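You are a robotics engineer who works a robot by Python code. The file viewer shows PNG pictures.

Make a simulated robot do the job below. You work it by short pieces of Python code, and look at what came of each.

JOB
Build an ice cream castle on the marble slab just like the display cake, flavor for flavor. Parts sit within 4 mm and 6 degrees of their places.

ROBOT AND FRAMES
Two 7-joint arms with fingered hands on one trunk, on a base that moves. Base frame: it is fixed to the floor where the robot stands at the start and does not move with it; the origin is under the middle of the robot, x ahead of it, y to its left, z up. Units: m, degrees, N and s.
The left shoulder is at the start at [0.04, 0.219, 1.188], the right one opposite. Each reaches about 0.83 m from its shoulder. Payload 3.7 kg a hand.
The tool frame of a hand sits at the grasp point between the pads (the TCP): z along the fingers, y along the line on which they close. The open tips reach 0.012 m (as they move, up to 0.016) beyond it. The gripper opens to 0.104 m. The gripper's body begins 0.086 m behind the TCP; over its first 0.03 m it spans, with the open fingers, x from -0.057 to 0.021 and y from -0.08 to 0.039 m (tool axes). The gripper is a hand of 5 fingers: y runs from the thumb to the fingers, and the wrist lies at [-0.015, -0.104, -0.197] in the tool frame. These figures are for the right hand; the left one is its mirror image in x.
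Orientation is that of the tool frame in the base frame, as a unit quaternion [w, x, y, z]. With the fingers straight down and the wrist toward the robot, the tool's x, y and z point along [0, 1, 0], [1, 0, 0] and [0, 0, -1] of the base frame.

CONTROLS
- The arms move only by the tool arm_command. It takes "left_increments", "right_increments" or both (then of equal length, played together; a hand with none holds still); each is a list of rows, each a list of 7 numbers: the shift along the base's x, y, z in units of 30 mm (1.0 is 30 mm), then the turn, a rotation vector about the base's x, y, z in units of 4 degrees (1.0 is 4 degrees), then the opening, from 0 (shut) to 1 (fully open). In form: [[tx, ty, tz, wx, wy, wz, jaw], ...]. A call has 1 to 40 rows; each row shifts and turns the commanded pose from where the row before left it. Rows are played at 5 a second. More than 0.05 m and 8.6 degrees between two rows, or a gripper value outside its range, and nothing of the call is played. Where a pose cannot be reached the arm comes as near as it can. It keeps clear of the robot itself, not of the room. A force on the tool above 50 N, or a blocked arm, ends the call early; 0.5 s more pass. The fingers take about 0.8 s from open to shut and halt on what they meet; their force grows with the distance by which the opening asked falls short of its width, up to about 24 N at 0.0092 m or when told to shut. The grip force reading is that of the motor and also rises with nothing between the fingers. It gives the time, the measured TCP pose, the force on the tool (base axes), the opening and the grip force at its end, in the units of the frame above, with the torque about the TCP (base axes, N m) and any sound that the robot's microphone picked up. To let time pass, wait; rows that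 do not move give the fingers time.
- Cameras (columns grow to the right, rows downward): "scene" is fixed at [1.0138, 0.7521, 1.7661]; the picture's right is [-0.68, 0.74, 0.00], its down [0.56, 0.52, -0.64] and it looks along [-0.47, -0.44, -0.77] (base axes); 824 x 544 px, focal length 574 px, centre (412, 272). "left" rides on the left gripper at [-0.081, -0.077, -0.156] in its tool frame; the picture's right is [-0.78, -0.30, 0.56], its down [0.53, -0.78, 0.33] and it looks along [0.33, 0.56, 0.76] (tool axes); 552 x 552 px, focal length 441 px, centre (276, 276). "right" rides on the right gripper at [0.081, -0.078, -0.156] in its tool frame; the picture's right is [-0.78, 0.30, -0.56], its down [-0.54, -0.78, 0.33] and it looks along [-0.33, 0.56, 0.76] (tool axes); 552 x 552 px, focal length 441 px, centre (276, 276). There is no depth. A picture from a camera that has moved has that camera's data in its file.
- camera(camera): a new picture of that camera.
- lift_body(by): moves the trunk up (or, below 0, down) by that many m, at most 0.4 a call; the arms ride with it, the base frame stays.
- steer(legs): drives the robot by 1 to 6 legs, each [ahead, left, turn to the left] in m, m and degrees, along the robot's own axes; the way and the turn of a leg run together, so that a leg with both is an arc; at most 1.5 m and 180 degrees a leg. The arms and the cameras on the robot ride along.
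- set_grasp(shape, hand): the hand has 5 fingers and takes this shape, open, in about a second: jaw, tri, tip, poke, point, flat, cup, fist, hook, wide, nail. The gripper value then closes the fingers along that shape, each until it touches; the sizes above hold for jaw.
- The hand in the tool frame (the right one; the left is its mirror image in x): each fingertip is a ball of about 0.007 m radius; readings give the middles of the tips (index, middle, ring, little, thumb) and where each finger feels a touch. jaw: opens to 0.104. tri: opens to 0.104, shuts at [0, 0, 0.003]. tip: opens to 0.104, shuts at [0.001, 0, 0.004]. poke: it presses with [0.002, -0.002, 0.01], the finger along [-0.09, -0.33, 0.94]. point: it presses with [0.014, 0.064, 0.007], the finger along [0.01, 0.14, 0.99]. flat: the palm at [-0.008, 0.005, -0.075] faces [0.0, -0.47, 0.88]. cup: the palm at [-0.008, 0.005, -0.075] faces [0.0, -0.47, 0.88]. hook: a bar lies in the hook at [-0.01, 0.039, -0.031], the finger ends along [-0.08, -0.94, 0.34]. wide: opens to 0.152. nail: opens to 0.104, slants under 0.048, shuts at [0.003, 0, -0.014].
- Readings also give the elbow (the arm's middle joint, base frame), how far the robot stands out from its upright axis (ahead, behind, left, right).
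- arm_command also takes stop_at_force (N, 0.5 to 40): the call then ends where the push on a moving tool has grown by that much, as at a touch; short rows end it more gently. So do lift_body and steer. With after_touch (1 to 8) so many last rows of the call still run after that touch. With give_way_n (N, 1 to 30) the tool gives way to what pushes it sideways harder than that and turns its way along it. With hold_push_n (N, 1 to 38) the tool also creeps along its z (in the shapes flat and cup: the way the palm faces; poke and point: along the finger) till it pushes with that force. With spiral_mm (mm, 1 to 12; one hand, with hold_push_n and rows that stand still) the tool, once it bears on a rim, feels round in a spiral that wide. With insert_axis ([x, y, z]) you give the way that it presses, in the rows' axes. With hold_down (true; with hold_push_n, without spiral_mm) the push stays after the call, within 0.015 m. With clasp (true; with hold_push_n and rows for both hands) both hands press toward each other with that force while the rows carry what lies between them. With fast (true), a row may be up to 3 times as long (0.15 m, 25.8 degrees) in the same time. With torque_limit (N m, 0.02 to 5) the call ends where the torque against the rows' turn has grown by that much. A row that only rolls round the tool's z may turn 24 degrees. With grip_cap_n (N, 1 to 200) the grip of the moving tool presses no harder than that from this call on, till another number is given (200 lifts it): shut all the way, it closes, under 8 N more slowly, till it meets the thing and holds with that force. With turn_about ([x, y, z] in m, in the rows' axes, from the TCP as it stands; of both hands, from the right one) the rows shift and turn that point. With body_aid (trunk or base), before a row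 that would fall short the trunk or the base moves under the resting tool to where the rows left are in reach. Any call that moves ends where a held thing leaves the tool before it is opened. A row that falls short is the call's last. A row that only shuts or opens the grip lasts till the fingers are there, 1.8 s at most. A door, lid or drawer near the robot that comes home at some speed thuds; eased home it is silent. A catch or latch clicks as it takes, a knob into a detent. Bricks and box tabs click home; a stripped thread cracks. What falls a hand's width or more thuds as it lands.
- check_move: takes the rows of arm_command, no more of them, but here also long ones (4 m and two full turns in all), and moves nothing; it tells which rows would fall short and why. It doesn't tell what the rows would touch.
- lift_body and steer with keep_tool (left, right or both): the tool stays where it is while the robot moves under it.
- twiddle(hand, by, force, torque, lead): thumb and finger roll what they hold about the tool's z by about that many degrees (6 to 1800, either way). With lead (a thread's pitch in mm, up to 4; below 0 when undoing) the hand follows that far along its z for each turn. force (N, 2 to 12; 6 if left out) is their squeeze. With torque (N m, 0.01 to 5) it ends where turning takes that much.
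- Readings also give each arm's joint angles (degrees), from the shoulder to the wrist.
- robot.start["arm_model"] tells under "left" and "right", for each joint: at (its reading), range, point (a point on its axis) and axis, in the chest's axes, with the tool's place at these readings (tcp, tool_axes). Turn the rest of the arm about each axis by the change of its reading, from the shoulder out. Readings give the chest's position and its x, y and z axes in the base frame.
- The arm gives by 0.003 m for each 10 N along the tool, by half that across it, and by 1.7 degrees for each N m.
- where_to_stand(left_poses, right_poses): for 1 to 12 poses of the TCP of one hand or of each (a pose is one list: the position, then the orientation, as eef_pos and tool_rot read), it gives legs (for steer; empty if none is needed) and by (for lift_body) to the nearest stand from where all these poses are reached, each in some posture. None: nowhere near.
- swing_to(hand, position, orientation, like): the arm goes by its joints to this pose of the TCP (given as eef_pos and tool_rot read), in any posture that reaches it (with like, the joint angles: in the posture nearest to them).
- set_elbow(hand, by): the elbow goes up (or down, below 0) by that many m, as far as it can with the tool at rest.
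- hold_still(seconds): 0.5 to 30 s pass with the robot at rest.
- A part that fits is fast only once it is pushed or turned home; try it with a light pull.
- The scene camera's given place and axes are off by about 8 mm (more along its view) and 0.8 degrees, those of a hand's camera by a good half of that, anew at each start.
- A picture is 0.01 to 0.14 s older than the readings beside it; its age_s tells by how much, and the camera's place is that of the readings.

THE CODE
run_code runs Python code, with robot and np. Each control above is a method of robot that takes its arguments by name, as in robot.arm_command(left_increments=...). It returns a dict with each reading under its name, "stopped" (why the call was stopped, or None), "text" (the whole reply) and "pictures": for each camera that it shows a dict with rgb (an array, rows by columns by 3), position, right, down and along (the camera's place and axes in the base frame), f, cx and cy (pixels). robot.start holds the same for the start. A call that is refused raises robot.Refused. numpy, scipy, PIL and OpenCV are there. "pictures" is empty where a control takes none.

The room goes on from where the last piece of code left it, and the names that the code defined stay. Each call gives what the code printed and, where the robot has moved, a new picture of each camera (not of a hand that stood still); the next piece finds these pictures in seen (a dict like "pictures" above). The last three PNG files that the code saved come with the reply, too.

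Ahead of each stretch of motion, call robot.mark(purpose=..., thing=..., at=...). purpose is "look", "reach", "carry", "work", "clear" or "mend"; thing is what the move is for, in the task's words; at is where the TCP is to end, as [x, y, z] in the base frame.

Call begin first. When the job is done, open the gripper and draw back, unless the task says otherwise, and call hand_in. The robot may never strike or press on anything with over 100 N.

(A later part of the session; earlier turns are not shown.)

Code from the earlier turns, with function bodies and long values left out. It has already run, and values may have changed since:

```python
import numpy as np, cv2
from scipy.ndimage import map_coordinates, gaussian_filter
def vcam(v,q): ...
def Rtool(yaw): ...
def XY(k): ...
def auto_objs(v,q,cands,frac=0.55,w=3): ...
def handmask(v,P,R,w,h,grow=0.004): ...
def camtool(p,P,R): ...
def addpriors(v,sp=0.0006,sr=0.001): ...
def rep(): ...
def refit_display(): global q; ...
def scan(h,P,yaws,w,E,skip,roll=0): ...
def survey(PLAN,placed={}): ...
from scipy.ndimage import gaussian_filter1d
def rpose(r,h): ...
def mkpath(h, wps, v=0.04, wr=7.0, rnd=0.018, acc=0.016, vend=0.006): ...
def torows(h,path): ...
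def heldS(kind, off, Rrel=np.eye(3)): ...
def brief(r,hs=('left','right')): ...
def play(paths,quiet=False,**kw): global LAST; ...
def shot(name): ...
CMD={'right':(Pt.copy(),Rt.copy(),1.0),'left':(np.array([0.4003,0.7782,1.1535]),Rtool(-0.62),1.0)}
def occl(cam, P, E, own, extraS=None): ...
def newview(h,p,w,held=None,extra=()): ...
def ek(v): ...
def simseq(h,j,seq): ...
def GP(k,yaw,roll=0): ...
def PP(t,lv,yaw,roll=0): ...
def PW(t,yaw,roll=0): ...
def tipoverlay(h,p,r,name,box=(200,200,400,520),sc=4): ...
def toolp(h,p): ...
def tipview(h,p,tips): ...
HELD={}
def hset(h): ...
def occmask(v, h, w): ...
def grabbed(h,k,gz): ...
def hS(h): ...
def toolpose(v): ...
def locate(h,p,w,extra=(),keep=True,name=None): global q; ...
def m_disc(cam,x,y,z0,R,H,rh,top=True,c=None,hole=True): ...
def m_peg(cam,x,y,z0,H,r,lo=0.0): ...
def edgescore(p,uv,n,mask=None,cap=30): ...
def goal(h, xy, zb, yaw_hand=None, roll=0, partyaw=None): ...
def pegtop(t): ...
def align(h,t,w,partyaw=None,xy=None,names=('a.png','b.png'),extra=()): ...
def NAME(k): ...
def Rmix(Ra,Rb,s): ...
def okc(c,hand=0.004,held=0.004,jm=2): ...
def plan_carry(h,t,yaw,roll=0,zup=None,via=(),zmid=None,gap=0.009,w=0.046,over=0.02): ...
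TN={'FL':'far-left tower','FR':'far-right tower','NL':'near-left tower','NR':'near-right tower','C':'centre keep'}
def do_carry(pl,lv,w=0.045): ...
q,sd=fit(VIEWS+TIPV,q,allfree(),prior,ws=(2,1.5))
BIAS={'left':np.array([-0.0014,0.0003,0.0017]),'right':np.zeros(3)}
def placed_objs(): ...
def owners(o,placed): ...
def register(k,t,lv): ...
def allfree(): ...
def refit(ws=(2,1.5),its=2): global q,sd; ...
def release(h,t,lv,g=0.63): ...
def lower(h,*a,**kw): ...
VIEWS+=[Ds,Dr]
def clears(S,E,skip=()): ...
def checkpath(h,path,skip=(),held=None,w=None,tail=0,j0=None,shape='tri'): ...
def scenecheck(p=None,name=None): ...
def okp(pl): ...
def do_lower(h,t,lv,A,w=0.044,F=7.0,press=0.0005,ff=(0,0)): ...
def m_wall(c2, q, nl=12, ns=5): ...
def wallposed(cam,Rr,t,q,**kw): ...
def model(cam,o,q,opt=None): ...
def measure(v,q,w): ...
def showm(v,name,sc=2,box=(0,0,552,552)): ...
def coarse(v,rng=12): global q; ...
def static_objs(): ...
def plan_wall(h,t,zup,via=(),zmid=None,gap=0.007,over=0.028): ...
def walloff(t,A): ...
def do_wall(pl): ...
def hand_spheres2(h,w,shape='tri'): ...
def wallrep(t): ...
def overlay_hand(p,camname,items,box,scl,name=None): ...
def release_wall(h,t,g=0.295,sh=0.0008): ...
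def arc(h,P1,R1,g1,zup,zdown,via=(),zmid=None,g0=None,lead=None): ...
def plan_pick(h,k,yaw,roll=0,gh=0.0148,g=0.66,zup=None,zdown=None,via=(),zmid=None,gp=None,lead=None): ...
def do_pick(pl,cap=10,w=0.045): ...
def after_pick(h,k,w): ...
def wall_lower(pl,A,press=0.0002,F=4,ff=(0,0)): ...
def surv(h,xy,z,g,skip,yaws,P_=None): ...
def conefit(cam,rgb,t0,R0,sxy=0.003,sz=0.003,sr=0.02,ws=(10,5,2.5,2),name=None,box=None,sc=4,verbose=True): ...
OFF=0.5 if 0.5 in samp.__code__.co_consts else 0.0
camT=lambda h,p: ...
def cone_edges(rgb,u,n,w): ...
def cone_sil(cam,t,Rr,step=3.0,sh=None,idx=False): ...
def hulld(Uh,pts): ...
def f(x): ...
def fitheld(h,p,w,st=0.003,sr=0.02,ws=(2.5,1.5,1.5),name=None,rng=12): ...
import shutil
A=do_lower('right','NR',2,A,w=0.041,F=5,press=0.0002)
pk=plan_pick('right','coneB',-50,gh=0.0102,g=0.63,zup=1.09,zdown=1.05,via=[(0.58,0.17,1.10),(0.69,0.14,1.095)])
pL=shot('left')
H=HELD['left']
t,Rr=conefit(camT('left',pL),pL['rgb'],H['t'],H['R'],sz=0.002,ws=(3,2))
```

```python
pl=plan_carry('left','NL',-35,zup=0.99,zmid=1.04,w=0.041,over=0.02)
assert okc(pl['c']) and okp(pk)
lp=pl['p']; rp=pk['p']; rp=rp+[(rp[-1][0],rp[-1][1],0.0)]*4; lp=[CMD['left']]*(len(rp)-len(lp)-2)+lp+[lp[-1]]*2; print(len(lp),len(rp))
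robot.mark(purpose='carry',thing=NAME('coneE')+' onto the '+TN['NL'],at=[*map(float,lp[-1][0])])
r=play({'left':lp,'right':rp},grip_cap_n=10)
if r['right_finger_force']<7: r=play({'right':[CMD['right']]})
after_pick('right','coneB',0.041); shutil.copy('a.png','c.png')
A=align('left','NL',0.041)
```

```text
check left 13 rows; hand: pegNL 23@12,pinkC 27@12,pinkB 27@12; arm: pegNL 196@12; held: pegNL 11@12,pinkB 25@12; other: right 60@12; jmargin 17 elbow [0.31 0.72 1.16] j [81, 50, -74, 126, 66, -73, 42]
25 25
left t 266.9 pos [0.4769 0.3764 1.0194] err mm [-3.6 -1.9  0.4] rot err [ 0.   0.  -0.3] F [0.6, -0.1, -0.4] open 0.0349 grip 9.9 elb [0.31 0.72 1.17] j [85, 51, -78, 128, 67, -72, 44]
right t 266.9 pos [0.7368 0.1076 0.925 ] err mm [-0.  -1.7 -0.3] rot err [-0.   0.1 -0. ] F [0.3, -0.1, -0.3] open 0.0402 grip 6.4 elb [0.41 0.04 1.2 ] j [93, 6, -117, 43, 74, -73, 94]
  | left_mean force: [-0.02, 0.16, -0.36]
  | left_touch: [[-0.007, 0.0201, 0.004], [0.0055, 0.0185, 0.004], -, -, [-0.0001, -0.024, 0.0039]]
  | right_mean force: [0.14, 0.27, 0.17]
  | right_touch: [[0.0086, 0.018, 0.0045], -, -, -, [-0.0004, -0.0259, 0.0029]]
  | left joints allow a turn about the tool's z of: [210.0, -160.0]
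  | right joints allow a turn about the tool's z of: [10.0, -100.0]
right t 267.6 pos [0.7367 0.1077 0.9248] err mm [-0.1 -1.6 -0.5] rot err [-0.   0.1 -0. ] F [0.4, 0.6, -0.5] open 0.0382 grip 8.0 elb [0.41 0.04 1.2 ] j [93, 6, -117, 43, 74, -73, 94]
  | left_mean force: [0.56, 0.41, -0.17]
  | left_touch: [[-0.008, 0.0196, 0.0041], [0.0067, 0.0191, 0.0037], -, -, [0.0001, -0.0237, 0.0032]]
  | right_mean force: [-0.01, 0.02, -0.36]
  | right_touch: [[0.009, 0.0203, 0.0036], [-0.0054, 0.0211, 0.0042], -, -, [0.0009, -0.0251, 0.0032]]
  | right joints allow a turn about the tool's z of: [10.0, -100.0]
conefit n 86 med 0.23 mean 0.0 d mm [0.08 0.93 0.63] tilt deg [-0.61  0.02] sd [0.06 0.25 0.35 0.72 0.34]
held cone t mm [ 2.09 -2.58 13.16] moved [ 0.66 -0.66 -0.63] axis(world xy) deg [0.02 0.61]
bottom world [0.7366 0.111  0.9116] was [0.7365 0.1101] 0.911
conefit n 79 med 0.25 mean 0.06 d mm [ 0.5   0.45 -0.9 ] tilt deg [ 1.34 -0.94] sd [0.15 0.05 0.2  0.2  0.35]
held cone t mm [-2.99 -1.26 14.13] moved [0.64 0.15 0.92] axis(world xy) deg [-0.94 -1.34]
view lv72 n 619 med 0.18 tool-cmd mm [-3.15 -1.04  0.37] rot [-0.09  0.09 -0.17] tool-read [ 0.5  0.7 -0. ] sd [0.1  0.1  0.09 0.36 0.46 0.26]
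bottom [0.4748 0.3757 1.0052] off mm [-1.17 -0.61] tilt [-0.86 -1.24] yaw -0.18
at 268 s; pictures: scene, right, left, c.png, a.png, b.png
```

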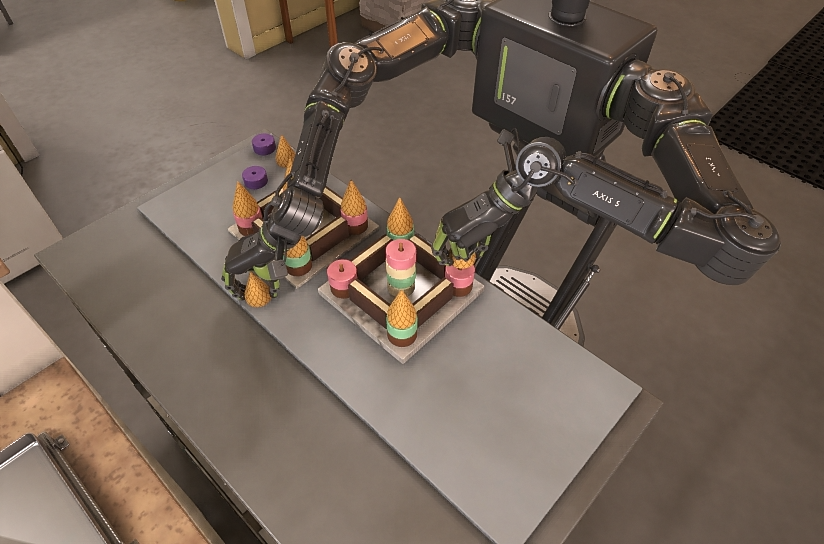

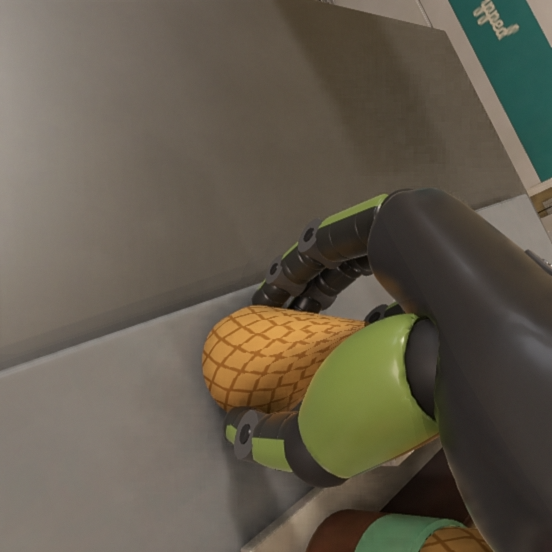

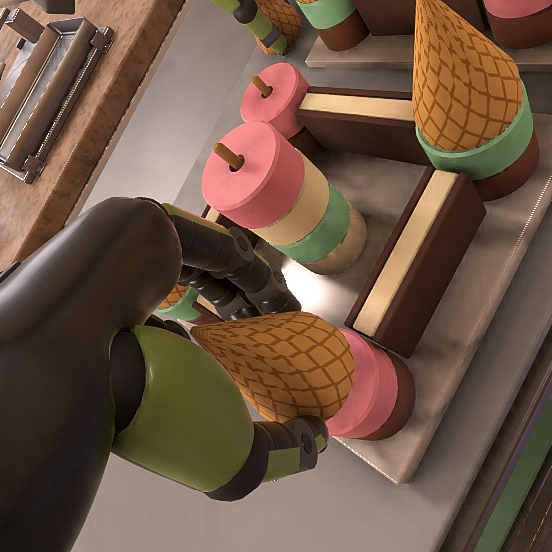

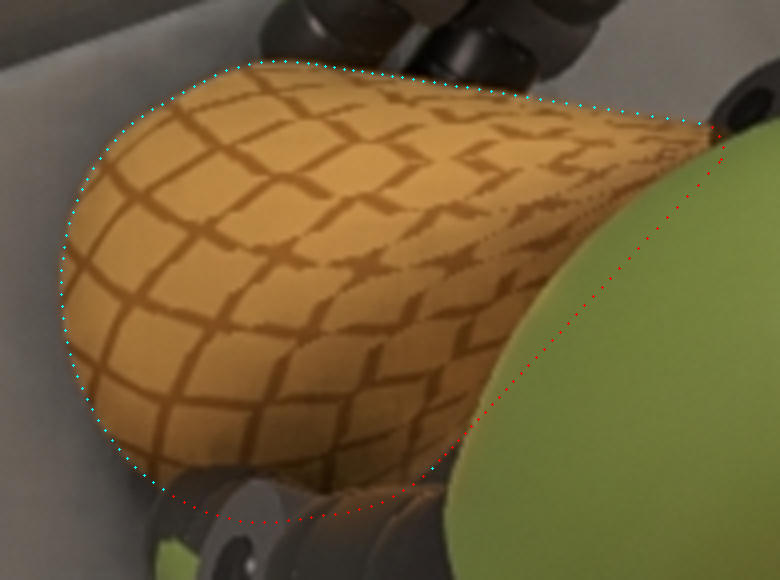

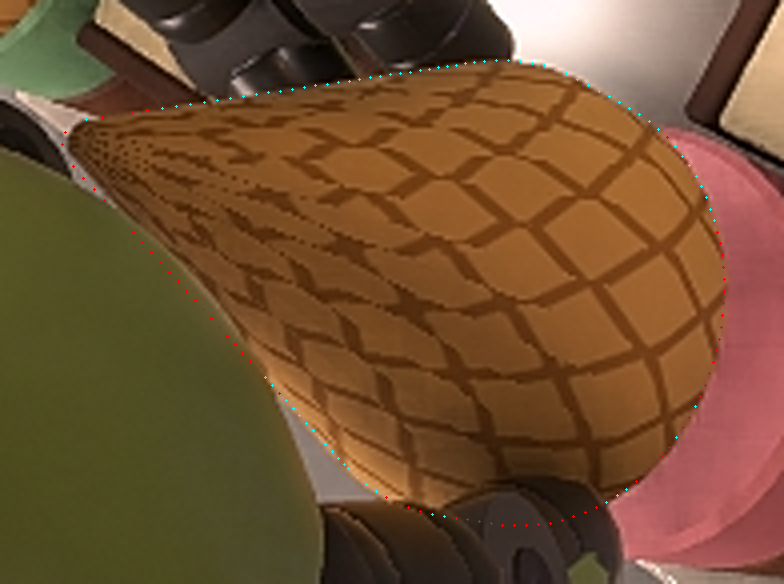

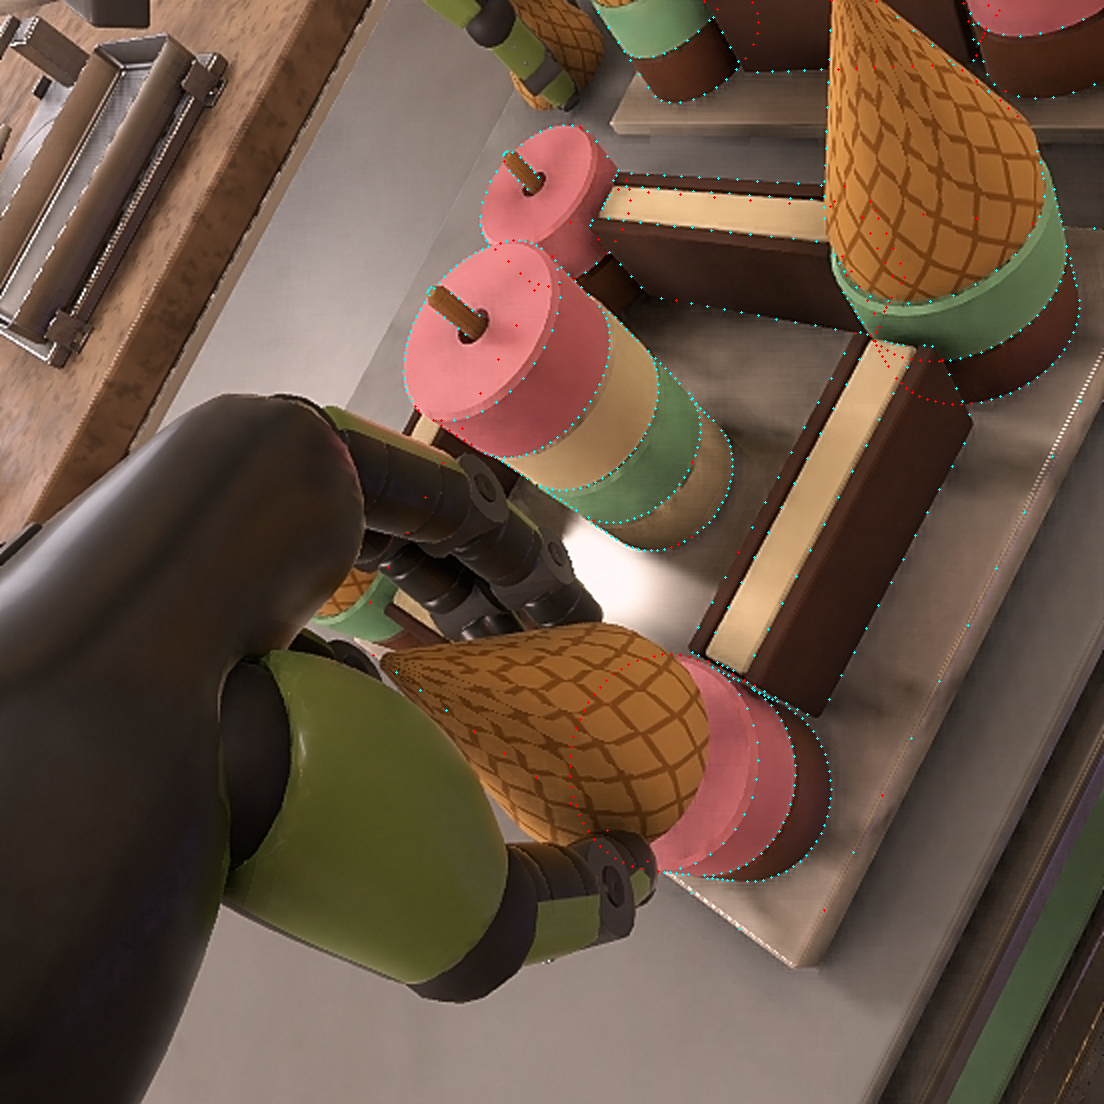

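```python
A=do_lower('left','NL',2,A,w=0.041,F=5,press=0.0003)
```

```text
left t 269.5 pos [0.4804 0.3793 0.9948] err mm [-1.5  0.1  0.5] rot err [0.1 0.2 0.3] F [0.3, 0.1, 1.5] open 0.0356 grip 10.1 elb [0.31 0.72 1.16] j [82, 52, -79, 127, 64, -68, 44]
  | left_touch: [[-0.0072, 0.0205, 0.004], [0.0048, 0.0194, 0.0037], -, -, [0.0001, -0.0236, 0.0033]]
  | right_touch: [[0.0086, 0.0186, 0.004], [-0.0061, 0.0194, 0.0032], -, -, [0.001, -0.0235, 0.0023]]
  | left joints allow a turn about the tool's z of: [210.0, -160.0]
conefit n 62 med 0.22 mean 0.0 d mm [ 0.44 -0.08  0.11] tilt deg [-0.36  0.19] sd [0.37 0.09 0.32 0.13 0.2 ]
held cone t mm [-2.8  -0.85 14.02] moved [ 0.19  0.41 -0.11] axis(world xy) deg [0.11 0.27]
view lv73 n 562 med 0.2 tool-cmd mm [-1.22 -0.06  0.24] rot [0.12 0.3  0.37] tool-read [ 0.3 -0.1 -0.3] sd [0.09 0.11 0.09 0.42 0.48 0.29]
bottom [0.4783 0.3772 0.9805] off mm [2.33 0.94] tilt [0.41 0.16] yaw 0.37
gap under part mm -0.32
at 269 s; pictures: scene, left, a.png, b.png
```

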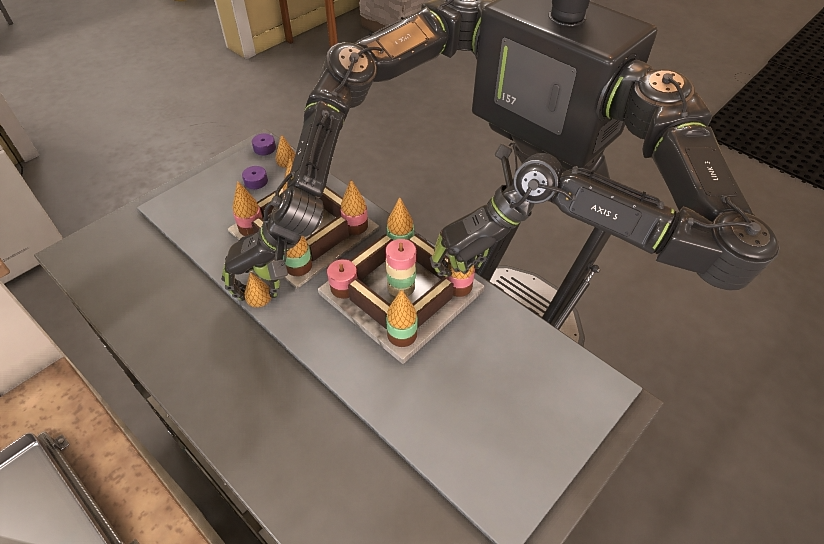

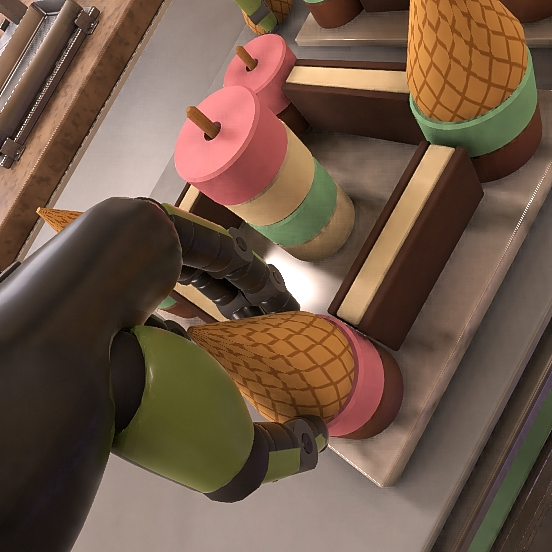

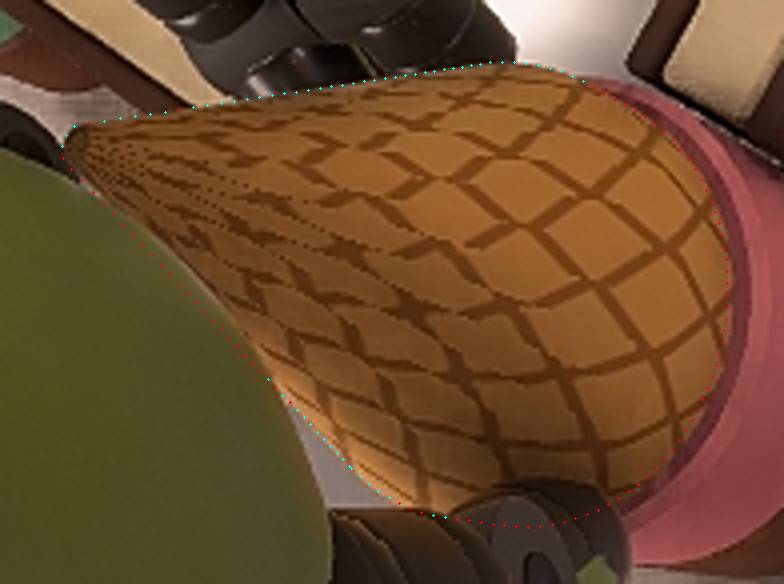

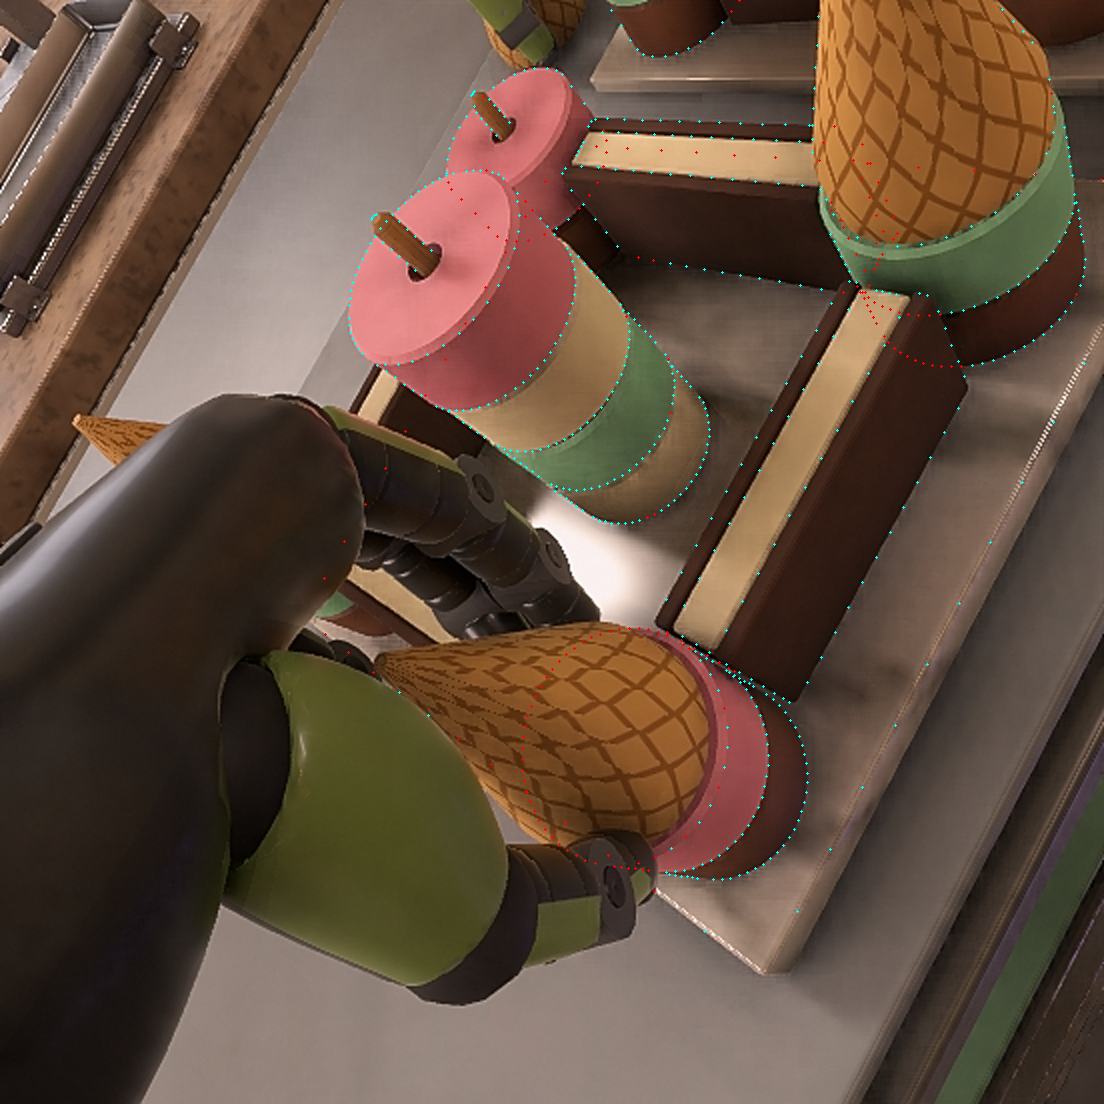

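```python
def cone_edges(rgb,u,n,w):
    im=rgb.astype(float); ch=im[...,2]-0.28*im[...,0]; G=im[...,1]-im[...,0]; RB=im[...,2]-im[...,0]; GB=im[...,2]-im[...,1]
    green=cv2.dilate(((im[...,1]>0.9*im[...,0])&(im[...,2]<0.55*im[...,1])&(im[...,1]>35)).astype(np.uint8),np.ones((1,1),np.uint8))
    green=cv2.dilate(cv2.morphologyEx(green,cv2.MORPH_OPEN,np.ones((7,7),np.uint8)),np.ones((9,9),np.uint8)).astype(float)
    s=np.arange(-w-4,w+4.01,0.25); X=u[:,None,:]+s[None,:,None]*n[:,None,:]
    g=lambda c:map_coordinates(c,[X[...,1]-OFF,X[...,0]-OFF],order=1,mode='nearest')
    v=g(ch); rr=g(im[...,0]); gg=g(G); gm=g(green); rb=g(RB); gb=g(GB)
    d1=gaussian_filter1d(v,2.0,axis=1,order=1)*4; d2=gaussian_filter1d(rb,4.0,axis=1,order=1)*4; d3=-gaussian_filter1d(rr,2.0,axis=1,order=1)*4; d4=gaussian_filter1d(gb,4.0,axis=1,order=1)*4
    out=np.full(len(u),np.nan); lo,hi=16,len(s)-16
    for i in range(len(u)):
        d=d1[i]; k=lo+np.argmax(d[lo:hi]); good=v[i,k+7:k+12].mean()-v[i,k-12:k-7].mean()>45
        if not good:
            d=d2[i]; k=lo+np.argmax(d[lo:hi])
            if d[k]<7 or -rb[i,k+10:k+15].mean()>0.5*-rb[i,k-15:k-10].mean():
                d=d4[i]; k=lo+np.argmax(d[lo:hi])
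                if d[k]<5 or gb[i,k+10:k+15].mean()<-8 or gb[i,k-15:k-10].mean()>-22: continue
            k2=k-5+np.argmax(d3[i,k-5:k+6])
            if d3[i,k2]>18 and abs(k2-k)<5: d=d3[i]; k=k2
        if k<=lo or k>=hi-1 or gm[i,k]>0: continue
        vin=v[i,k-12:k-7].mean(); rin=rr[i,k-12:k-7].mean()
        if abs(vin)>8+0.16*rin or gg[i,k-12:k-7].mean()>-0.2*rin or rin<50: continue
        a,b,c=d[k-1:k+2]; out[i]=s[k]+0.25*0.5*(a-c)/(a-2*b+c)
    out[(u[:,0]<6)|(u[:,1]<6)|(u[:,0]>rgb.shape[1]-7)|(u[:,1]>rgb.shape[0]-7)]=np.nan
    return out
v=VIEWS[-1]; cw=vcam(v,q); X0=np.r_[XY('NL')+[0.002,0.001],q['zs']+0.052]
t,Rr=conefit(cw,v['p']['rgb'],X0,np.eye(3),sz=0.002,ws=(5,2.5,2),name='a.png'); print((t[:2]-XY('NL'))*1000)
t,Rr=conefit(cw,v['p']['rgb'],X0,np.eye(3),sz=0.0002,sr=0.003,ws=(5,2.5,2)); print((t[:2]-XY('NL'))*1000)
t,Rr=conefit(cw,v['p']['rgb'],np.r_[XY('NR'),q['zs']+0.052],np.eye(3),sz=0.001,ws=(5,2.5,2),name='b.png',box=(380,0,552,150)); print('NR',(t[:2]-XY('NR'))*1000)
```

```text
conefit n 107 med 0.21 mean 0.02 d mm [-0.51 -0.18  0.31] tilt deg [-0.09  0.56] sd [0.1  0.04 0.2  0.1  0.18]
[1.4887 0.8199]
conefit n 101 med 0.24 mean -0.03 d mm [-0.37 -0.14  0.21] tilt deg [0.14 0.13] sd [0.09 0.04 0.14 0.1  0.14]
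[1.6294 0.8571]
conefit n 101 med 0.21 mean -0.03 d mm [-0.73  0.36  0.72] tilt deg [-1.05 -0.43] sd [0.12 0.2  0.2  0.51 0.31]
NR [-0.7304  0.3594]
at 269 s; pictures: a.png, b.png
```

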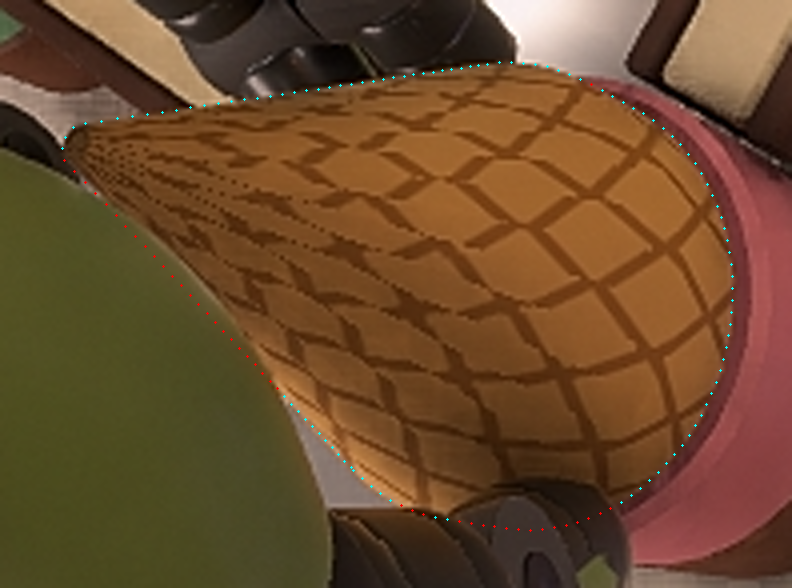

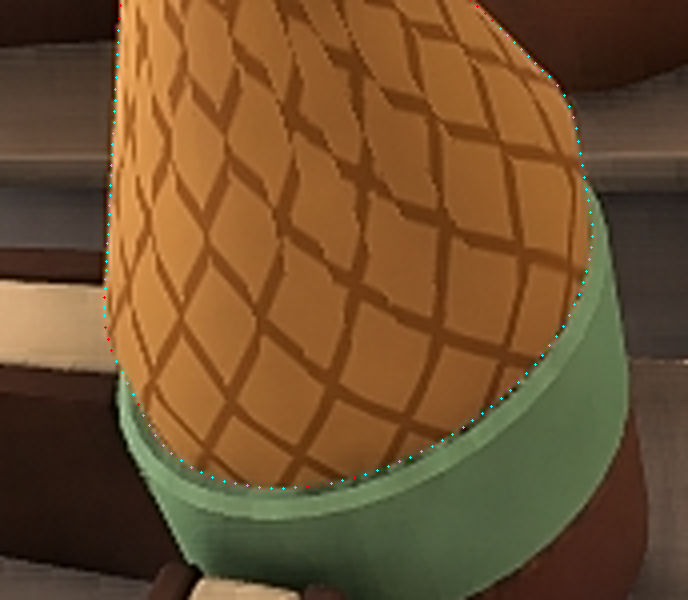

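```python
release('left','NL',2,0.62)
P0,R0,_=CMD['left']
lp=mkpath('left',[(np.r_[P0[:2],1.09],R0,0.62),(np.array([0.40,0.62,1.12]),Rtool(-30),1.0)])
c=checkpath('left',lp); print(robot.check_move(left_increments=torows('left',lp))['text'].split('\n')[0])
pR=shot('right'); fitheld('right',pR,0.041,name='a.png')
for yaw in(-45,-30):
    pl=plan_carry('right','FR',yaw,zup=1.03,via=[(0.70,0.19,1.045)],w=0.041,over=0.02)
    print(robot.check_move(right_increments=torows('right',pl['p']))['text'].split('\n')[0])
    print([(a,float(b),c) for a,b,c,_ in surv('right',XY('FR'),q['zs']+0.052+0.0095,0.63,('pinkA','wallB','wallD','chocD'),[yaw])])
```

```text
released coneE 0.0665 [-0.4, 0.2, -0.5] t 271.0
check left 12 rows; hand: coneE 7@0,pinkB 11@0,wallC 14@0; arm: coneE 139@0; other: right 154@2; jmargin 18 elbow [0.12 0.81 1.2 ] j [88, 89, -63, 110, 124, -85, -38]
every row is in reach
conefit n 89 med 0.2 mean 0.01 d mm [0.1  0.36 0.38] tilt deg [-0.01  0.2 ] sd [0.05 0.15 0.27 0.28 0.15]
held cone t mm [ 2.39 -2.79 12.78] moved [ 0.31 -0.21 -0.37] axis(world xy) deg [0.22 0.62]
check right 11 rows; hand: pegFR 21@10,dcFL 21@0,pinkA 27@10; arm: dcC 58@0; held: pegFR 11@10,pinkA 25@10; other: left 100@10; jmargin 8 elbow [0.4  0.1  1.25] j [103, -4, -111, 54, 87, -106, 133]
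every row is in reach
[(-45, 27.8, 'pegFR')]
check right 11 rows; hand: pegFR 21@10,dcFL 21@0,pinkA 27@10; arm: dcC 58@0; held: pegFR 11@10,pinkA 25@10; other: left 95@10; jmargin 15 elbow [0.4  0.07 1.27] j [106, 1, -112, 66, 84, -99, 125]
every row is in reach
[(-30, 26.1, 'pinkC')]
at 271 s; pictures: scene, left, a.png
```

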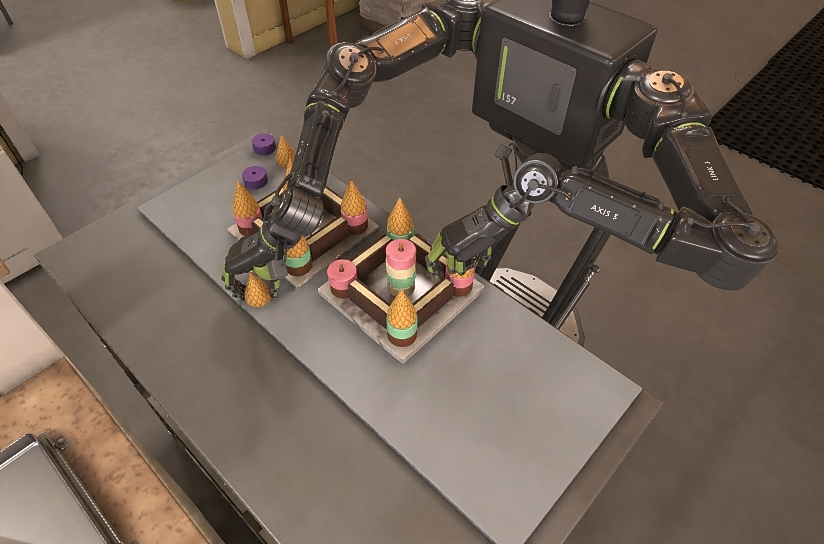

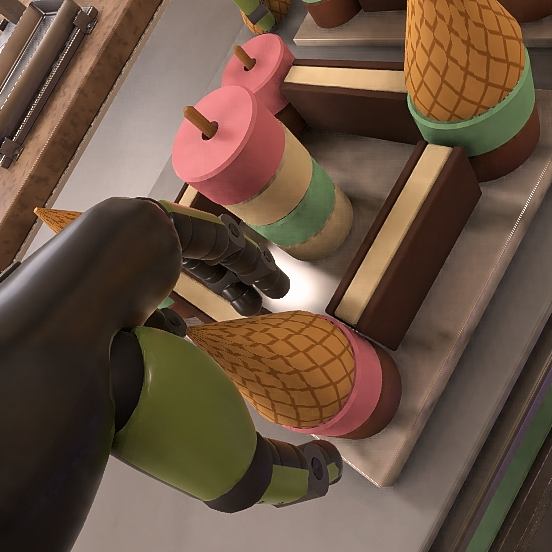

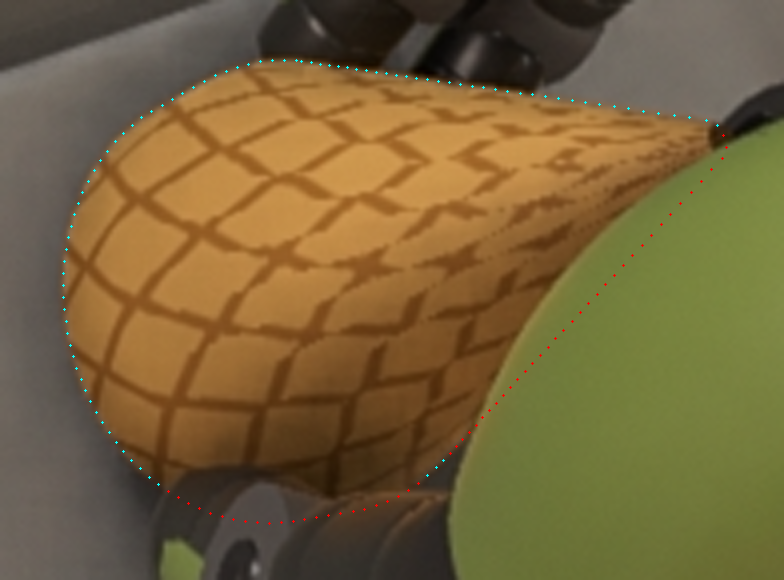

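```python
pl=plan_carry('right','FR',5,zup=1.03,via=[(0.70,0.185,1.05)],w=0.041,over=0.02)
print([(a,float(b),c) for a,b,c,_ in surv('right',XY('FR'),q['zs']+0.052+0.0095,0.63,('pinkA','wallB','wallD','chocD'),[5])])
tx=robot.check_move(right_increments=torows('right',pl['p']))['text'].split('\n')[0]; print(tx)
assert okc(pl['c']) and 'every row' in tx
rp=pl['p']; n=max(len(rp),len(lp)); lp2=lp+[lp[-1]]*(n-len(lp)); rp=[CMD['right']]*(n-len(rp))+rp
robot.mark(purpose='carry',thing=NAME('coneB')+' onto the '+TN['FR'],at=[*map(float,rp[-1][0])])
r=play({'left':lp2,'right':rp})
A=align('right','FR',0.041)
```

```text
check right 10 rows; hand: pegFR 21@9,dcFL 22@0,pinkA 27@9; arm: dcC 58@0; held: pegFR 11@9,pinkA 25@9; other: left 97@9; jmargin 29 elbow [0.39 0.01 1.29] j [110, 12, -113, 84, 75, -81, 104]
[(5, 22.0, 'pinkC')]
every row is in reach
left t 273.9 pos [0.3973 0.6189 1.1213] err mm [-2.7 -1.1  1.3] rot err [ 0.3 -0.1 -0.2] F [-0.2, -0.1, -0.2] open 0.1021 grip 0.1 elb [0.12 0.81 1.2 ] j [84, 90, -58, 112, 124, -85, -37]
right t 273.9 pos [0.6247 0.2202 1.0187] err mm [-0.1 -0.8 -0.5] rot err [-0.1  0.2 -0. ] F [0.0, 0.4, 0.1] open 0.0387 grip 10.0 elb [0.39 0.01 1.29] j [109, 12, -112, 84, 74, -80, 103]
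  | right_touch: [[0.0089, 0.0194, 0.0033], [-0.006, 0.0208, 0.0031], -, -, [0.0013, -0.0232, 0.003]]
  | left joints allow a turn about the tool's z of: [60.0, -100.0]
  | right joints allow a turn about the tool's z of: [70.0, -150.0]
conefit n 84 med 0.2 mean 0.03 d mm [ 0.15 -0.03 -0.07] tilt deg [-0.24  0.19] sd [0.05 0.18 0.27 0.46 0.23]
held cone t mm [ 2.49 -2.67 12.85] moved [0.1  0.12 0.07] axis(world xy) deg [0.1  0.29]
view rv74 n 238 med 0.22 tool-cmd mm [ 0.61 -0.38 -0.82] rot [0.05 0.15 0.03] tool-read [ 0.7  0.4 -0.3] sd [0.11 0.16 0.15 0.76 0.54 0.34]
bottom [0.6243 0.2242 1.0056] off mm [1.   0.88] tilt [0.25 0.24] yaw 20.03
at 274 s; pictures: scene, right, left, a.png, b.png
```

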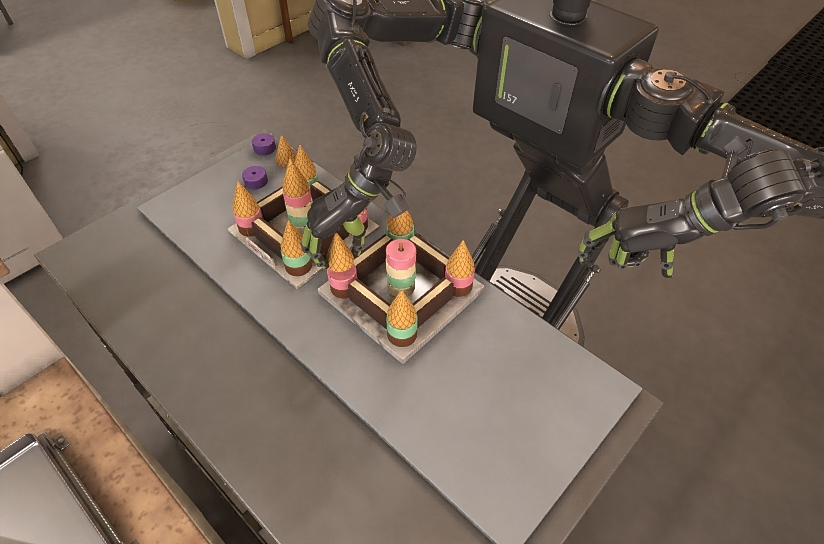

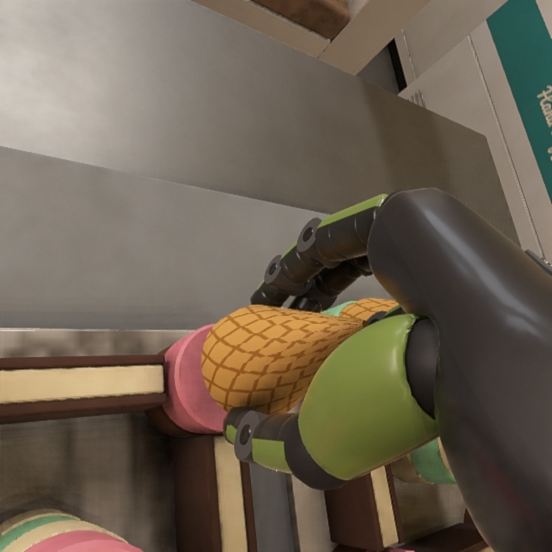

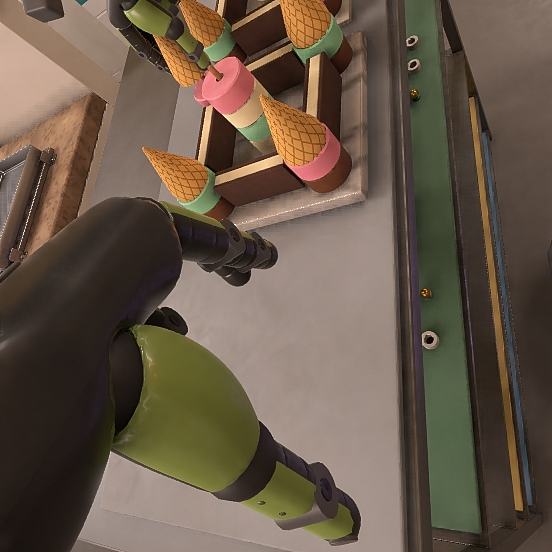

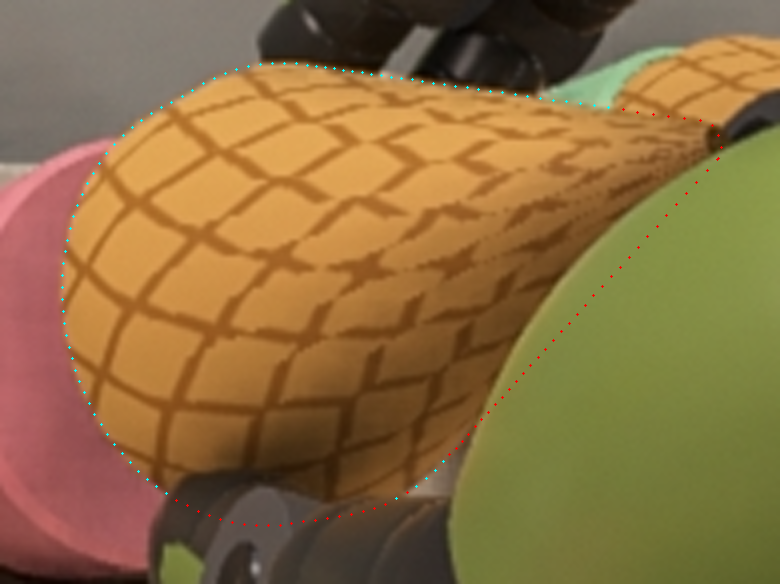

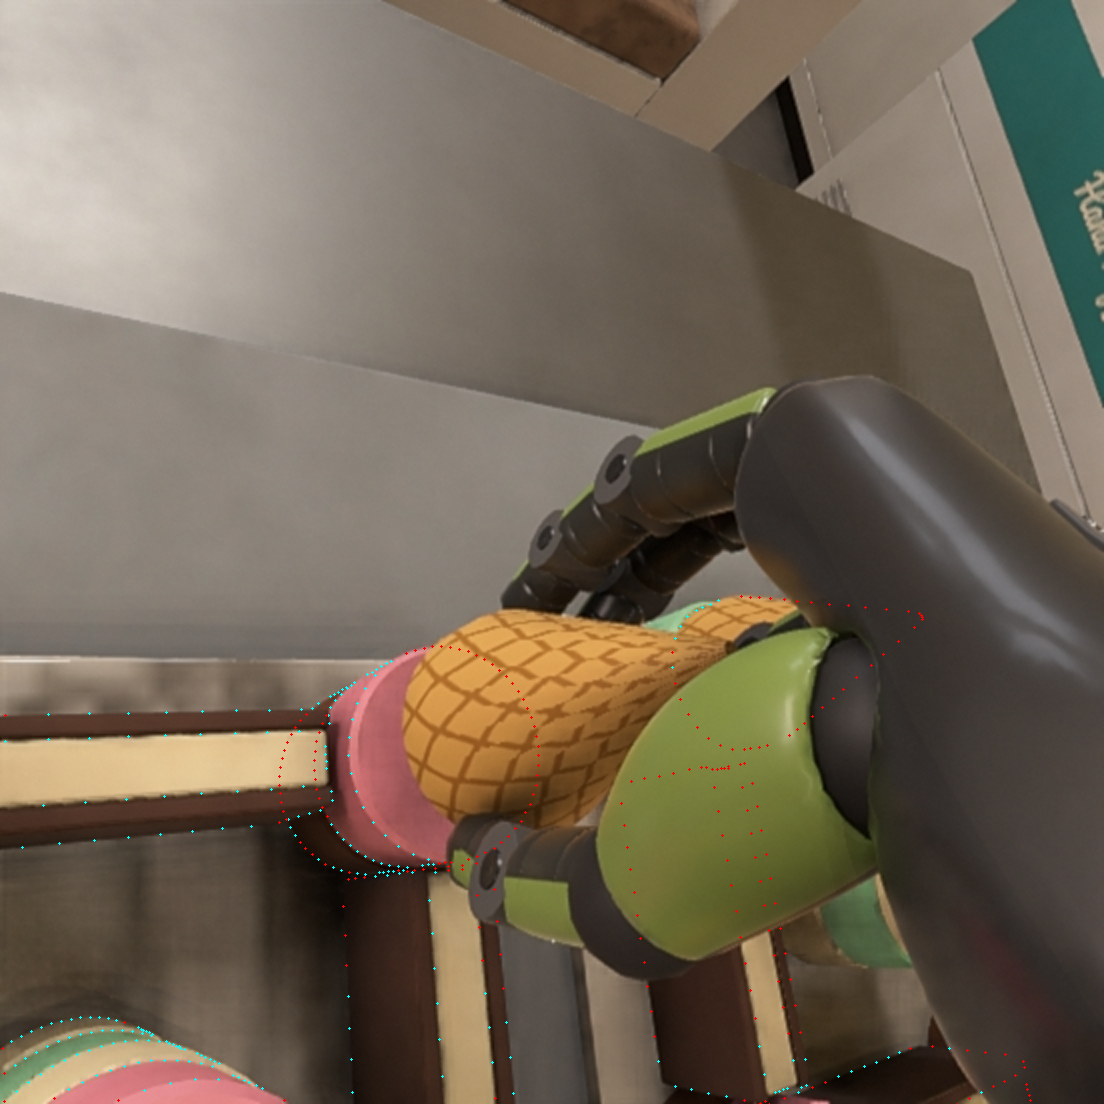

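```python
A=do_lower('right','FR',2,A,w=0.041,F=5,press=0.0003)
```

```text
right t 275.8 pos [0.6239 0.2191 0.9936] err mm [ 0.2 -0.9 -0.5] rot err [-0.4  0.3 -0. ] F [0.5, -0.1, 1.0] open 0.0387 grip 9.8 elb [0.39 0.   1.27] j [107, 12, -113, 85, 72, -79, 106]
  | right_touch: [[0.0092, 0.019, 0.0036], [-0.0062, 0.0201, 0.0028], -, -, [0.0009, -0.0241, 0.0031]]
  | right joints allow a turn about the tool's z of: [70.0, -150.0]
conefit n 86 med 0.33 mean -0.03 d mm [0.38 0.35 0.07] tilt deg [ 0.69 -0.72] sd [0.06 0.19 0.31 0.47 0.23]
held cone t mm [ 3.01 -2.69 12.79] moved [ 0.52 -0.02 -0.06] axis(world xy) deg [-0.59 -0.85]
view rv75 n 175 med 0.29 tool-cmd mm [0.4  0.17 0.17] rot [-0.29  0.27  0.04] tool-read [0.2 1.1 0.7] sd [0.12 0.16 0.15 0.81 0.64 0.43]
bottom [0.6233 0.2243 0.9816] off mm [0.   0.93] tilt [-0.32 -0.56] yaw 20.04
gap under part mm 0.74
at 276 s; pictures: scene, right, a.png, b.png
```

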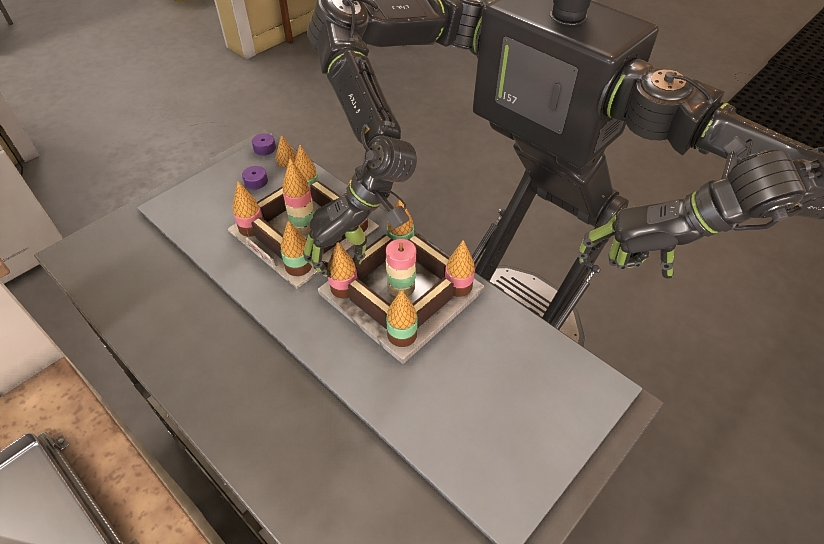

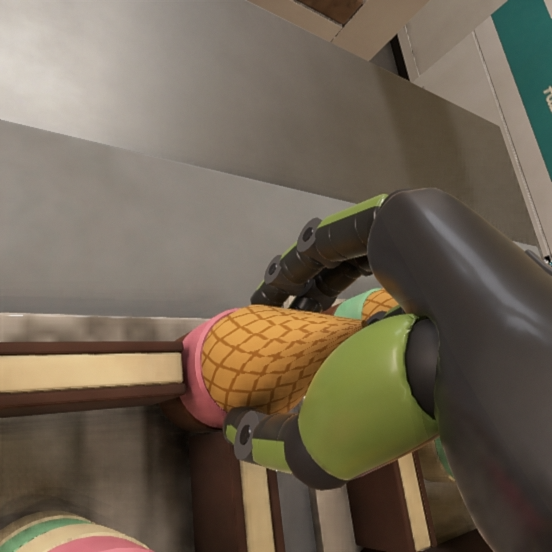

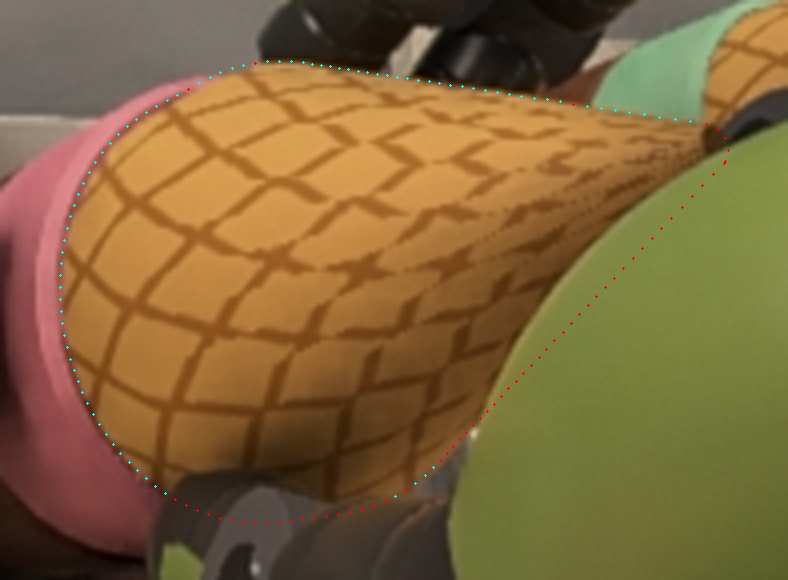

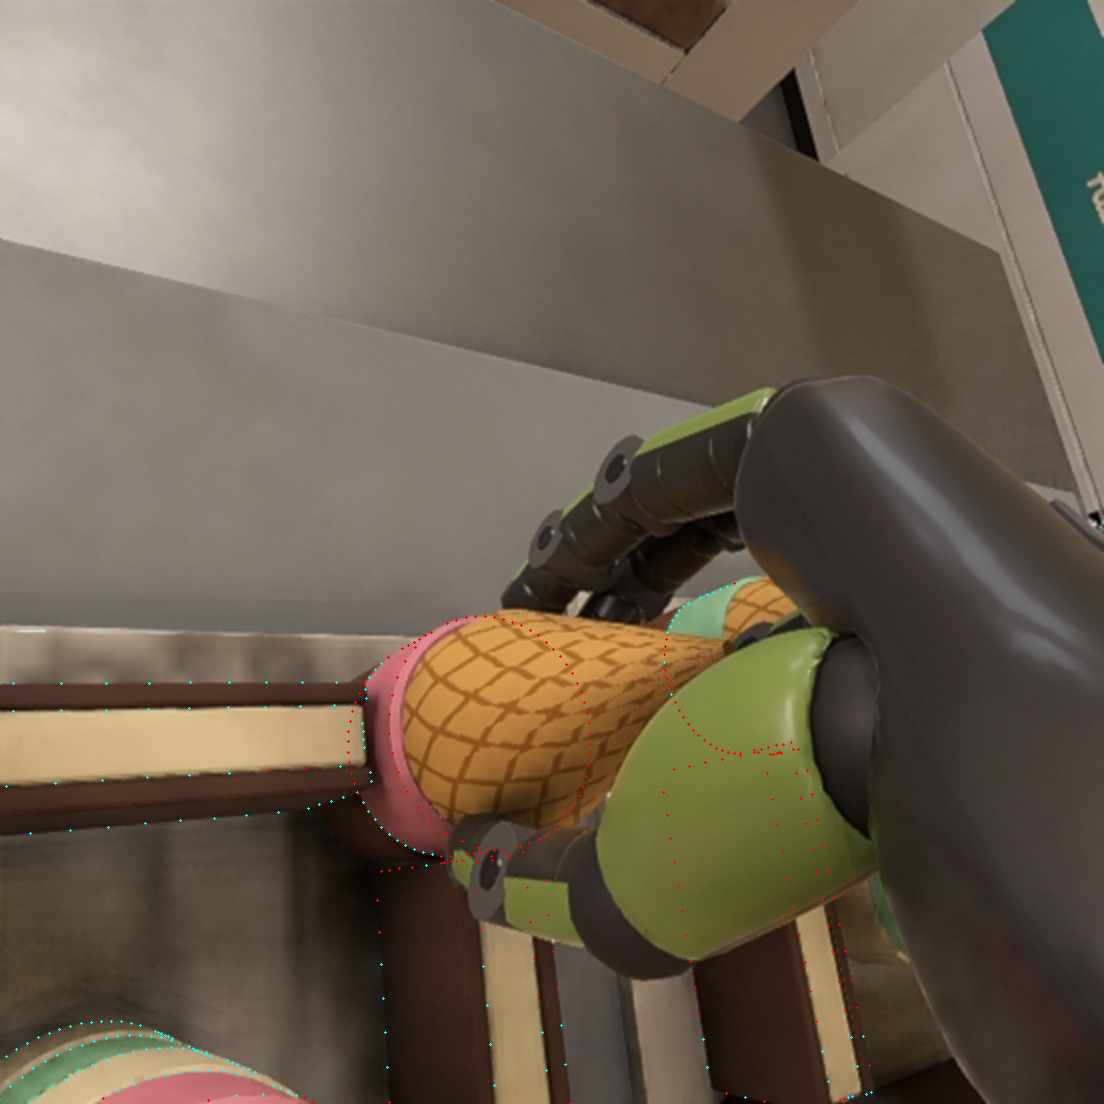

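```python
release('right','FR',2,0.62)
for yaw in(45,-30):
    print('--',yaw)
    pk=plan_pick('right','coneD',yaw,gh=0.0102,g=0.63,zup=1.10,zdown=1.06,via=[(0.53,0.12,1.135),(0.47,-0.03,1.125)]); print(okp(pk))
    checkpath('right',pk['p'],skip=('coneB','coneD','pinkA','wallD','wallB','chocD','pegFR'))
print(np.round([p[0] for p in pk['p']],3))
```

```text
released coneB 0.064 [0.1, -0.3, 0.2] t 277.3
-- 45
check right 20 rows; hand: purA 4@19,coneB 6@0,pinkA 10@0; arm: pegC 117@0; other: left 255@0; jmargin 19 elbow [ 0.07 -0.26  1.16] j [118, 99, -127, 116, 74, -46, 12]
own part clr 6.8 | every row is in reach
True
check right 20 rows; hand: purA 4@19,purB 21@19,pinkC 26@0; arm: pegC 117@0; other: left 255@0; jmargin 19 elbow [ 0.07 -0.26  1.16] j [118, 99, -127, 116, 74, -46, 12]
-- -30
check right 20 rows; hand: purB -10@19,coneB 6@0,pinkA 10@0; arm: dcNR 85@19; other: left 255@0; jmargin 11 elbow [ 0.18 -0.25  1.22] j [116, 76, -133, 122, 51, -87, 116]
own part clr 6.8 | every row is in reach
False
check right 20 rows; hand: purB -10@19,dcNR 24@19,pinkC 26@0; arm: dcNR 85@19; other: left 255@0; jmargin 11 elbow [ 0.18 -0.25  1.22] j [116, 76, -133, 122, 51, -87, 116]
[[ 0.624  0.22   1.007]
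 [ 0.624  0.22   1.035]
 [ 0.624  0.22   1.074]
 [ 0.614  0.21   1.103]
 [ 0.588  0.182  1.113]
 [ 0.562  0.154  1.123]
 [ 0.536  0.126  1.132]
 [ 0.519  0.092  1.133]
 [ 0.504  0.055  1.131]
 [ 0.489  0.019  1.128]
 [ 0.475 -0.018  1.125]
 [ 0.466 -0.053  1.113]
 [ 0.46  -0.088  1.095]
 [ 0.454 -0.122  1.078]
 [ 0.449 -0.152  1.057]
 [ 0.448 -0.156  1.02 ]
 [ 0.448 -0.156  0.981]
 [ 0.448 -0.156  0.95 ]
 [ 0.448 -0.156  0.931]
 [ 0.448 -0.156  0.925]]
at 277 s; pictures: scene, right
```

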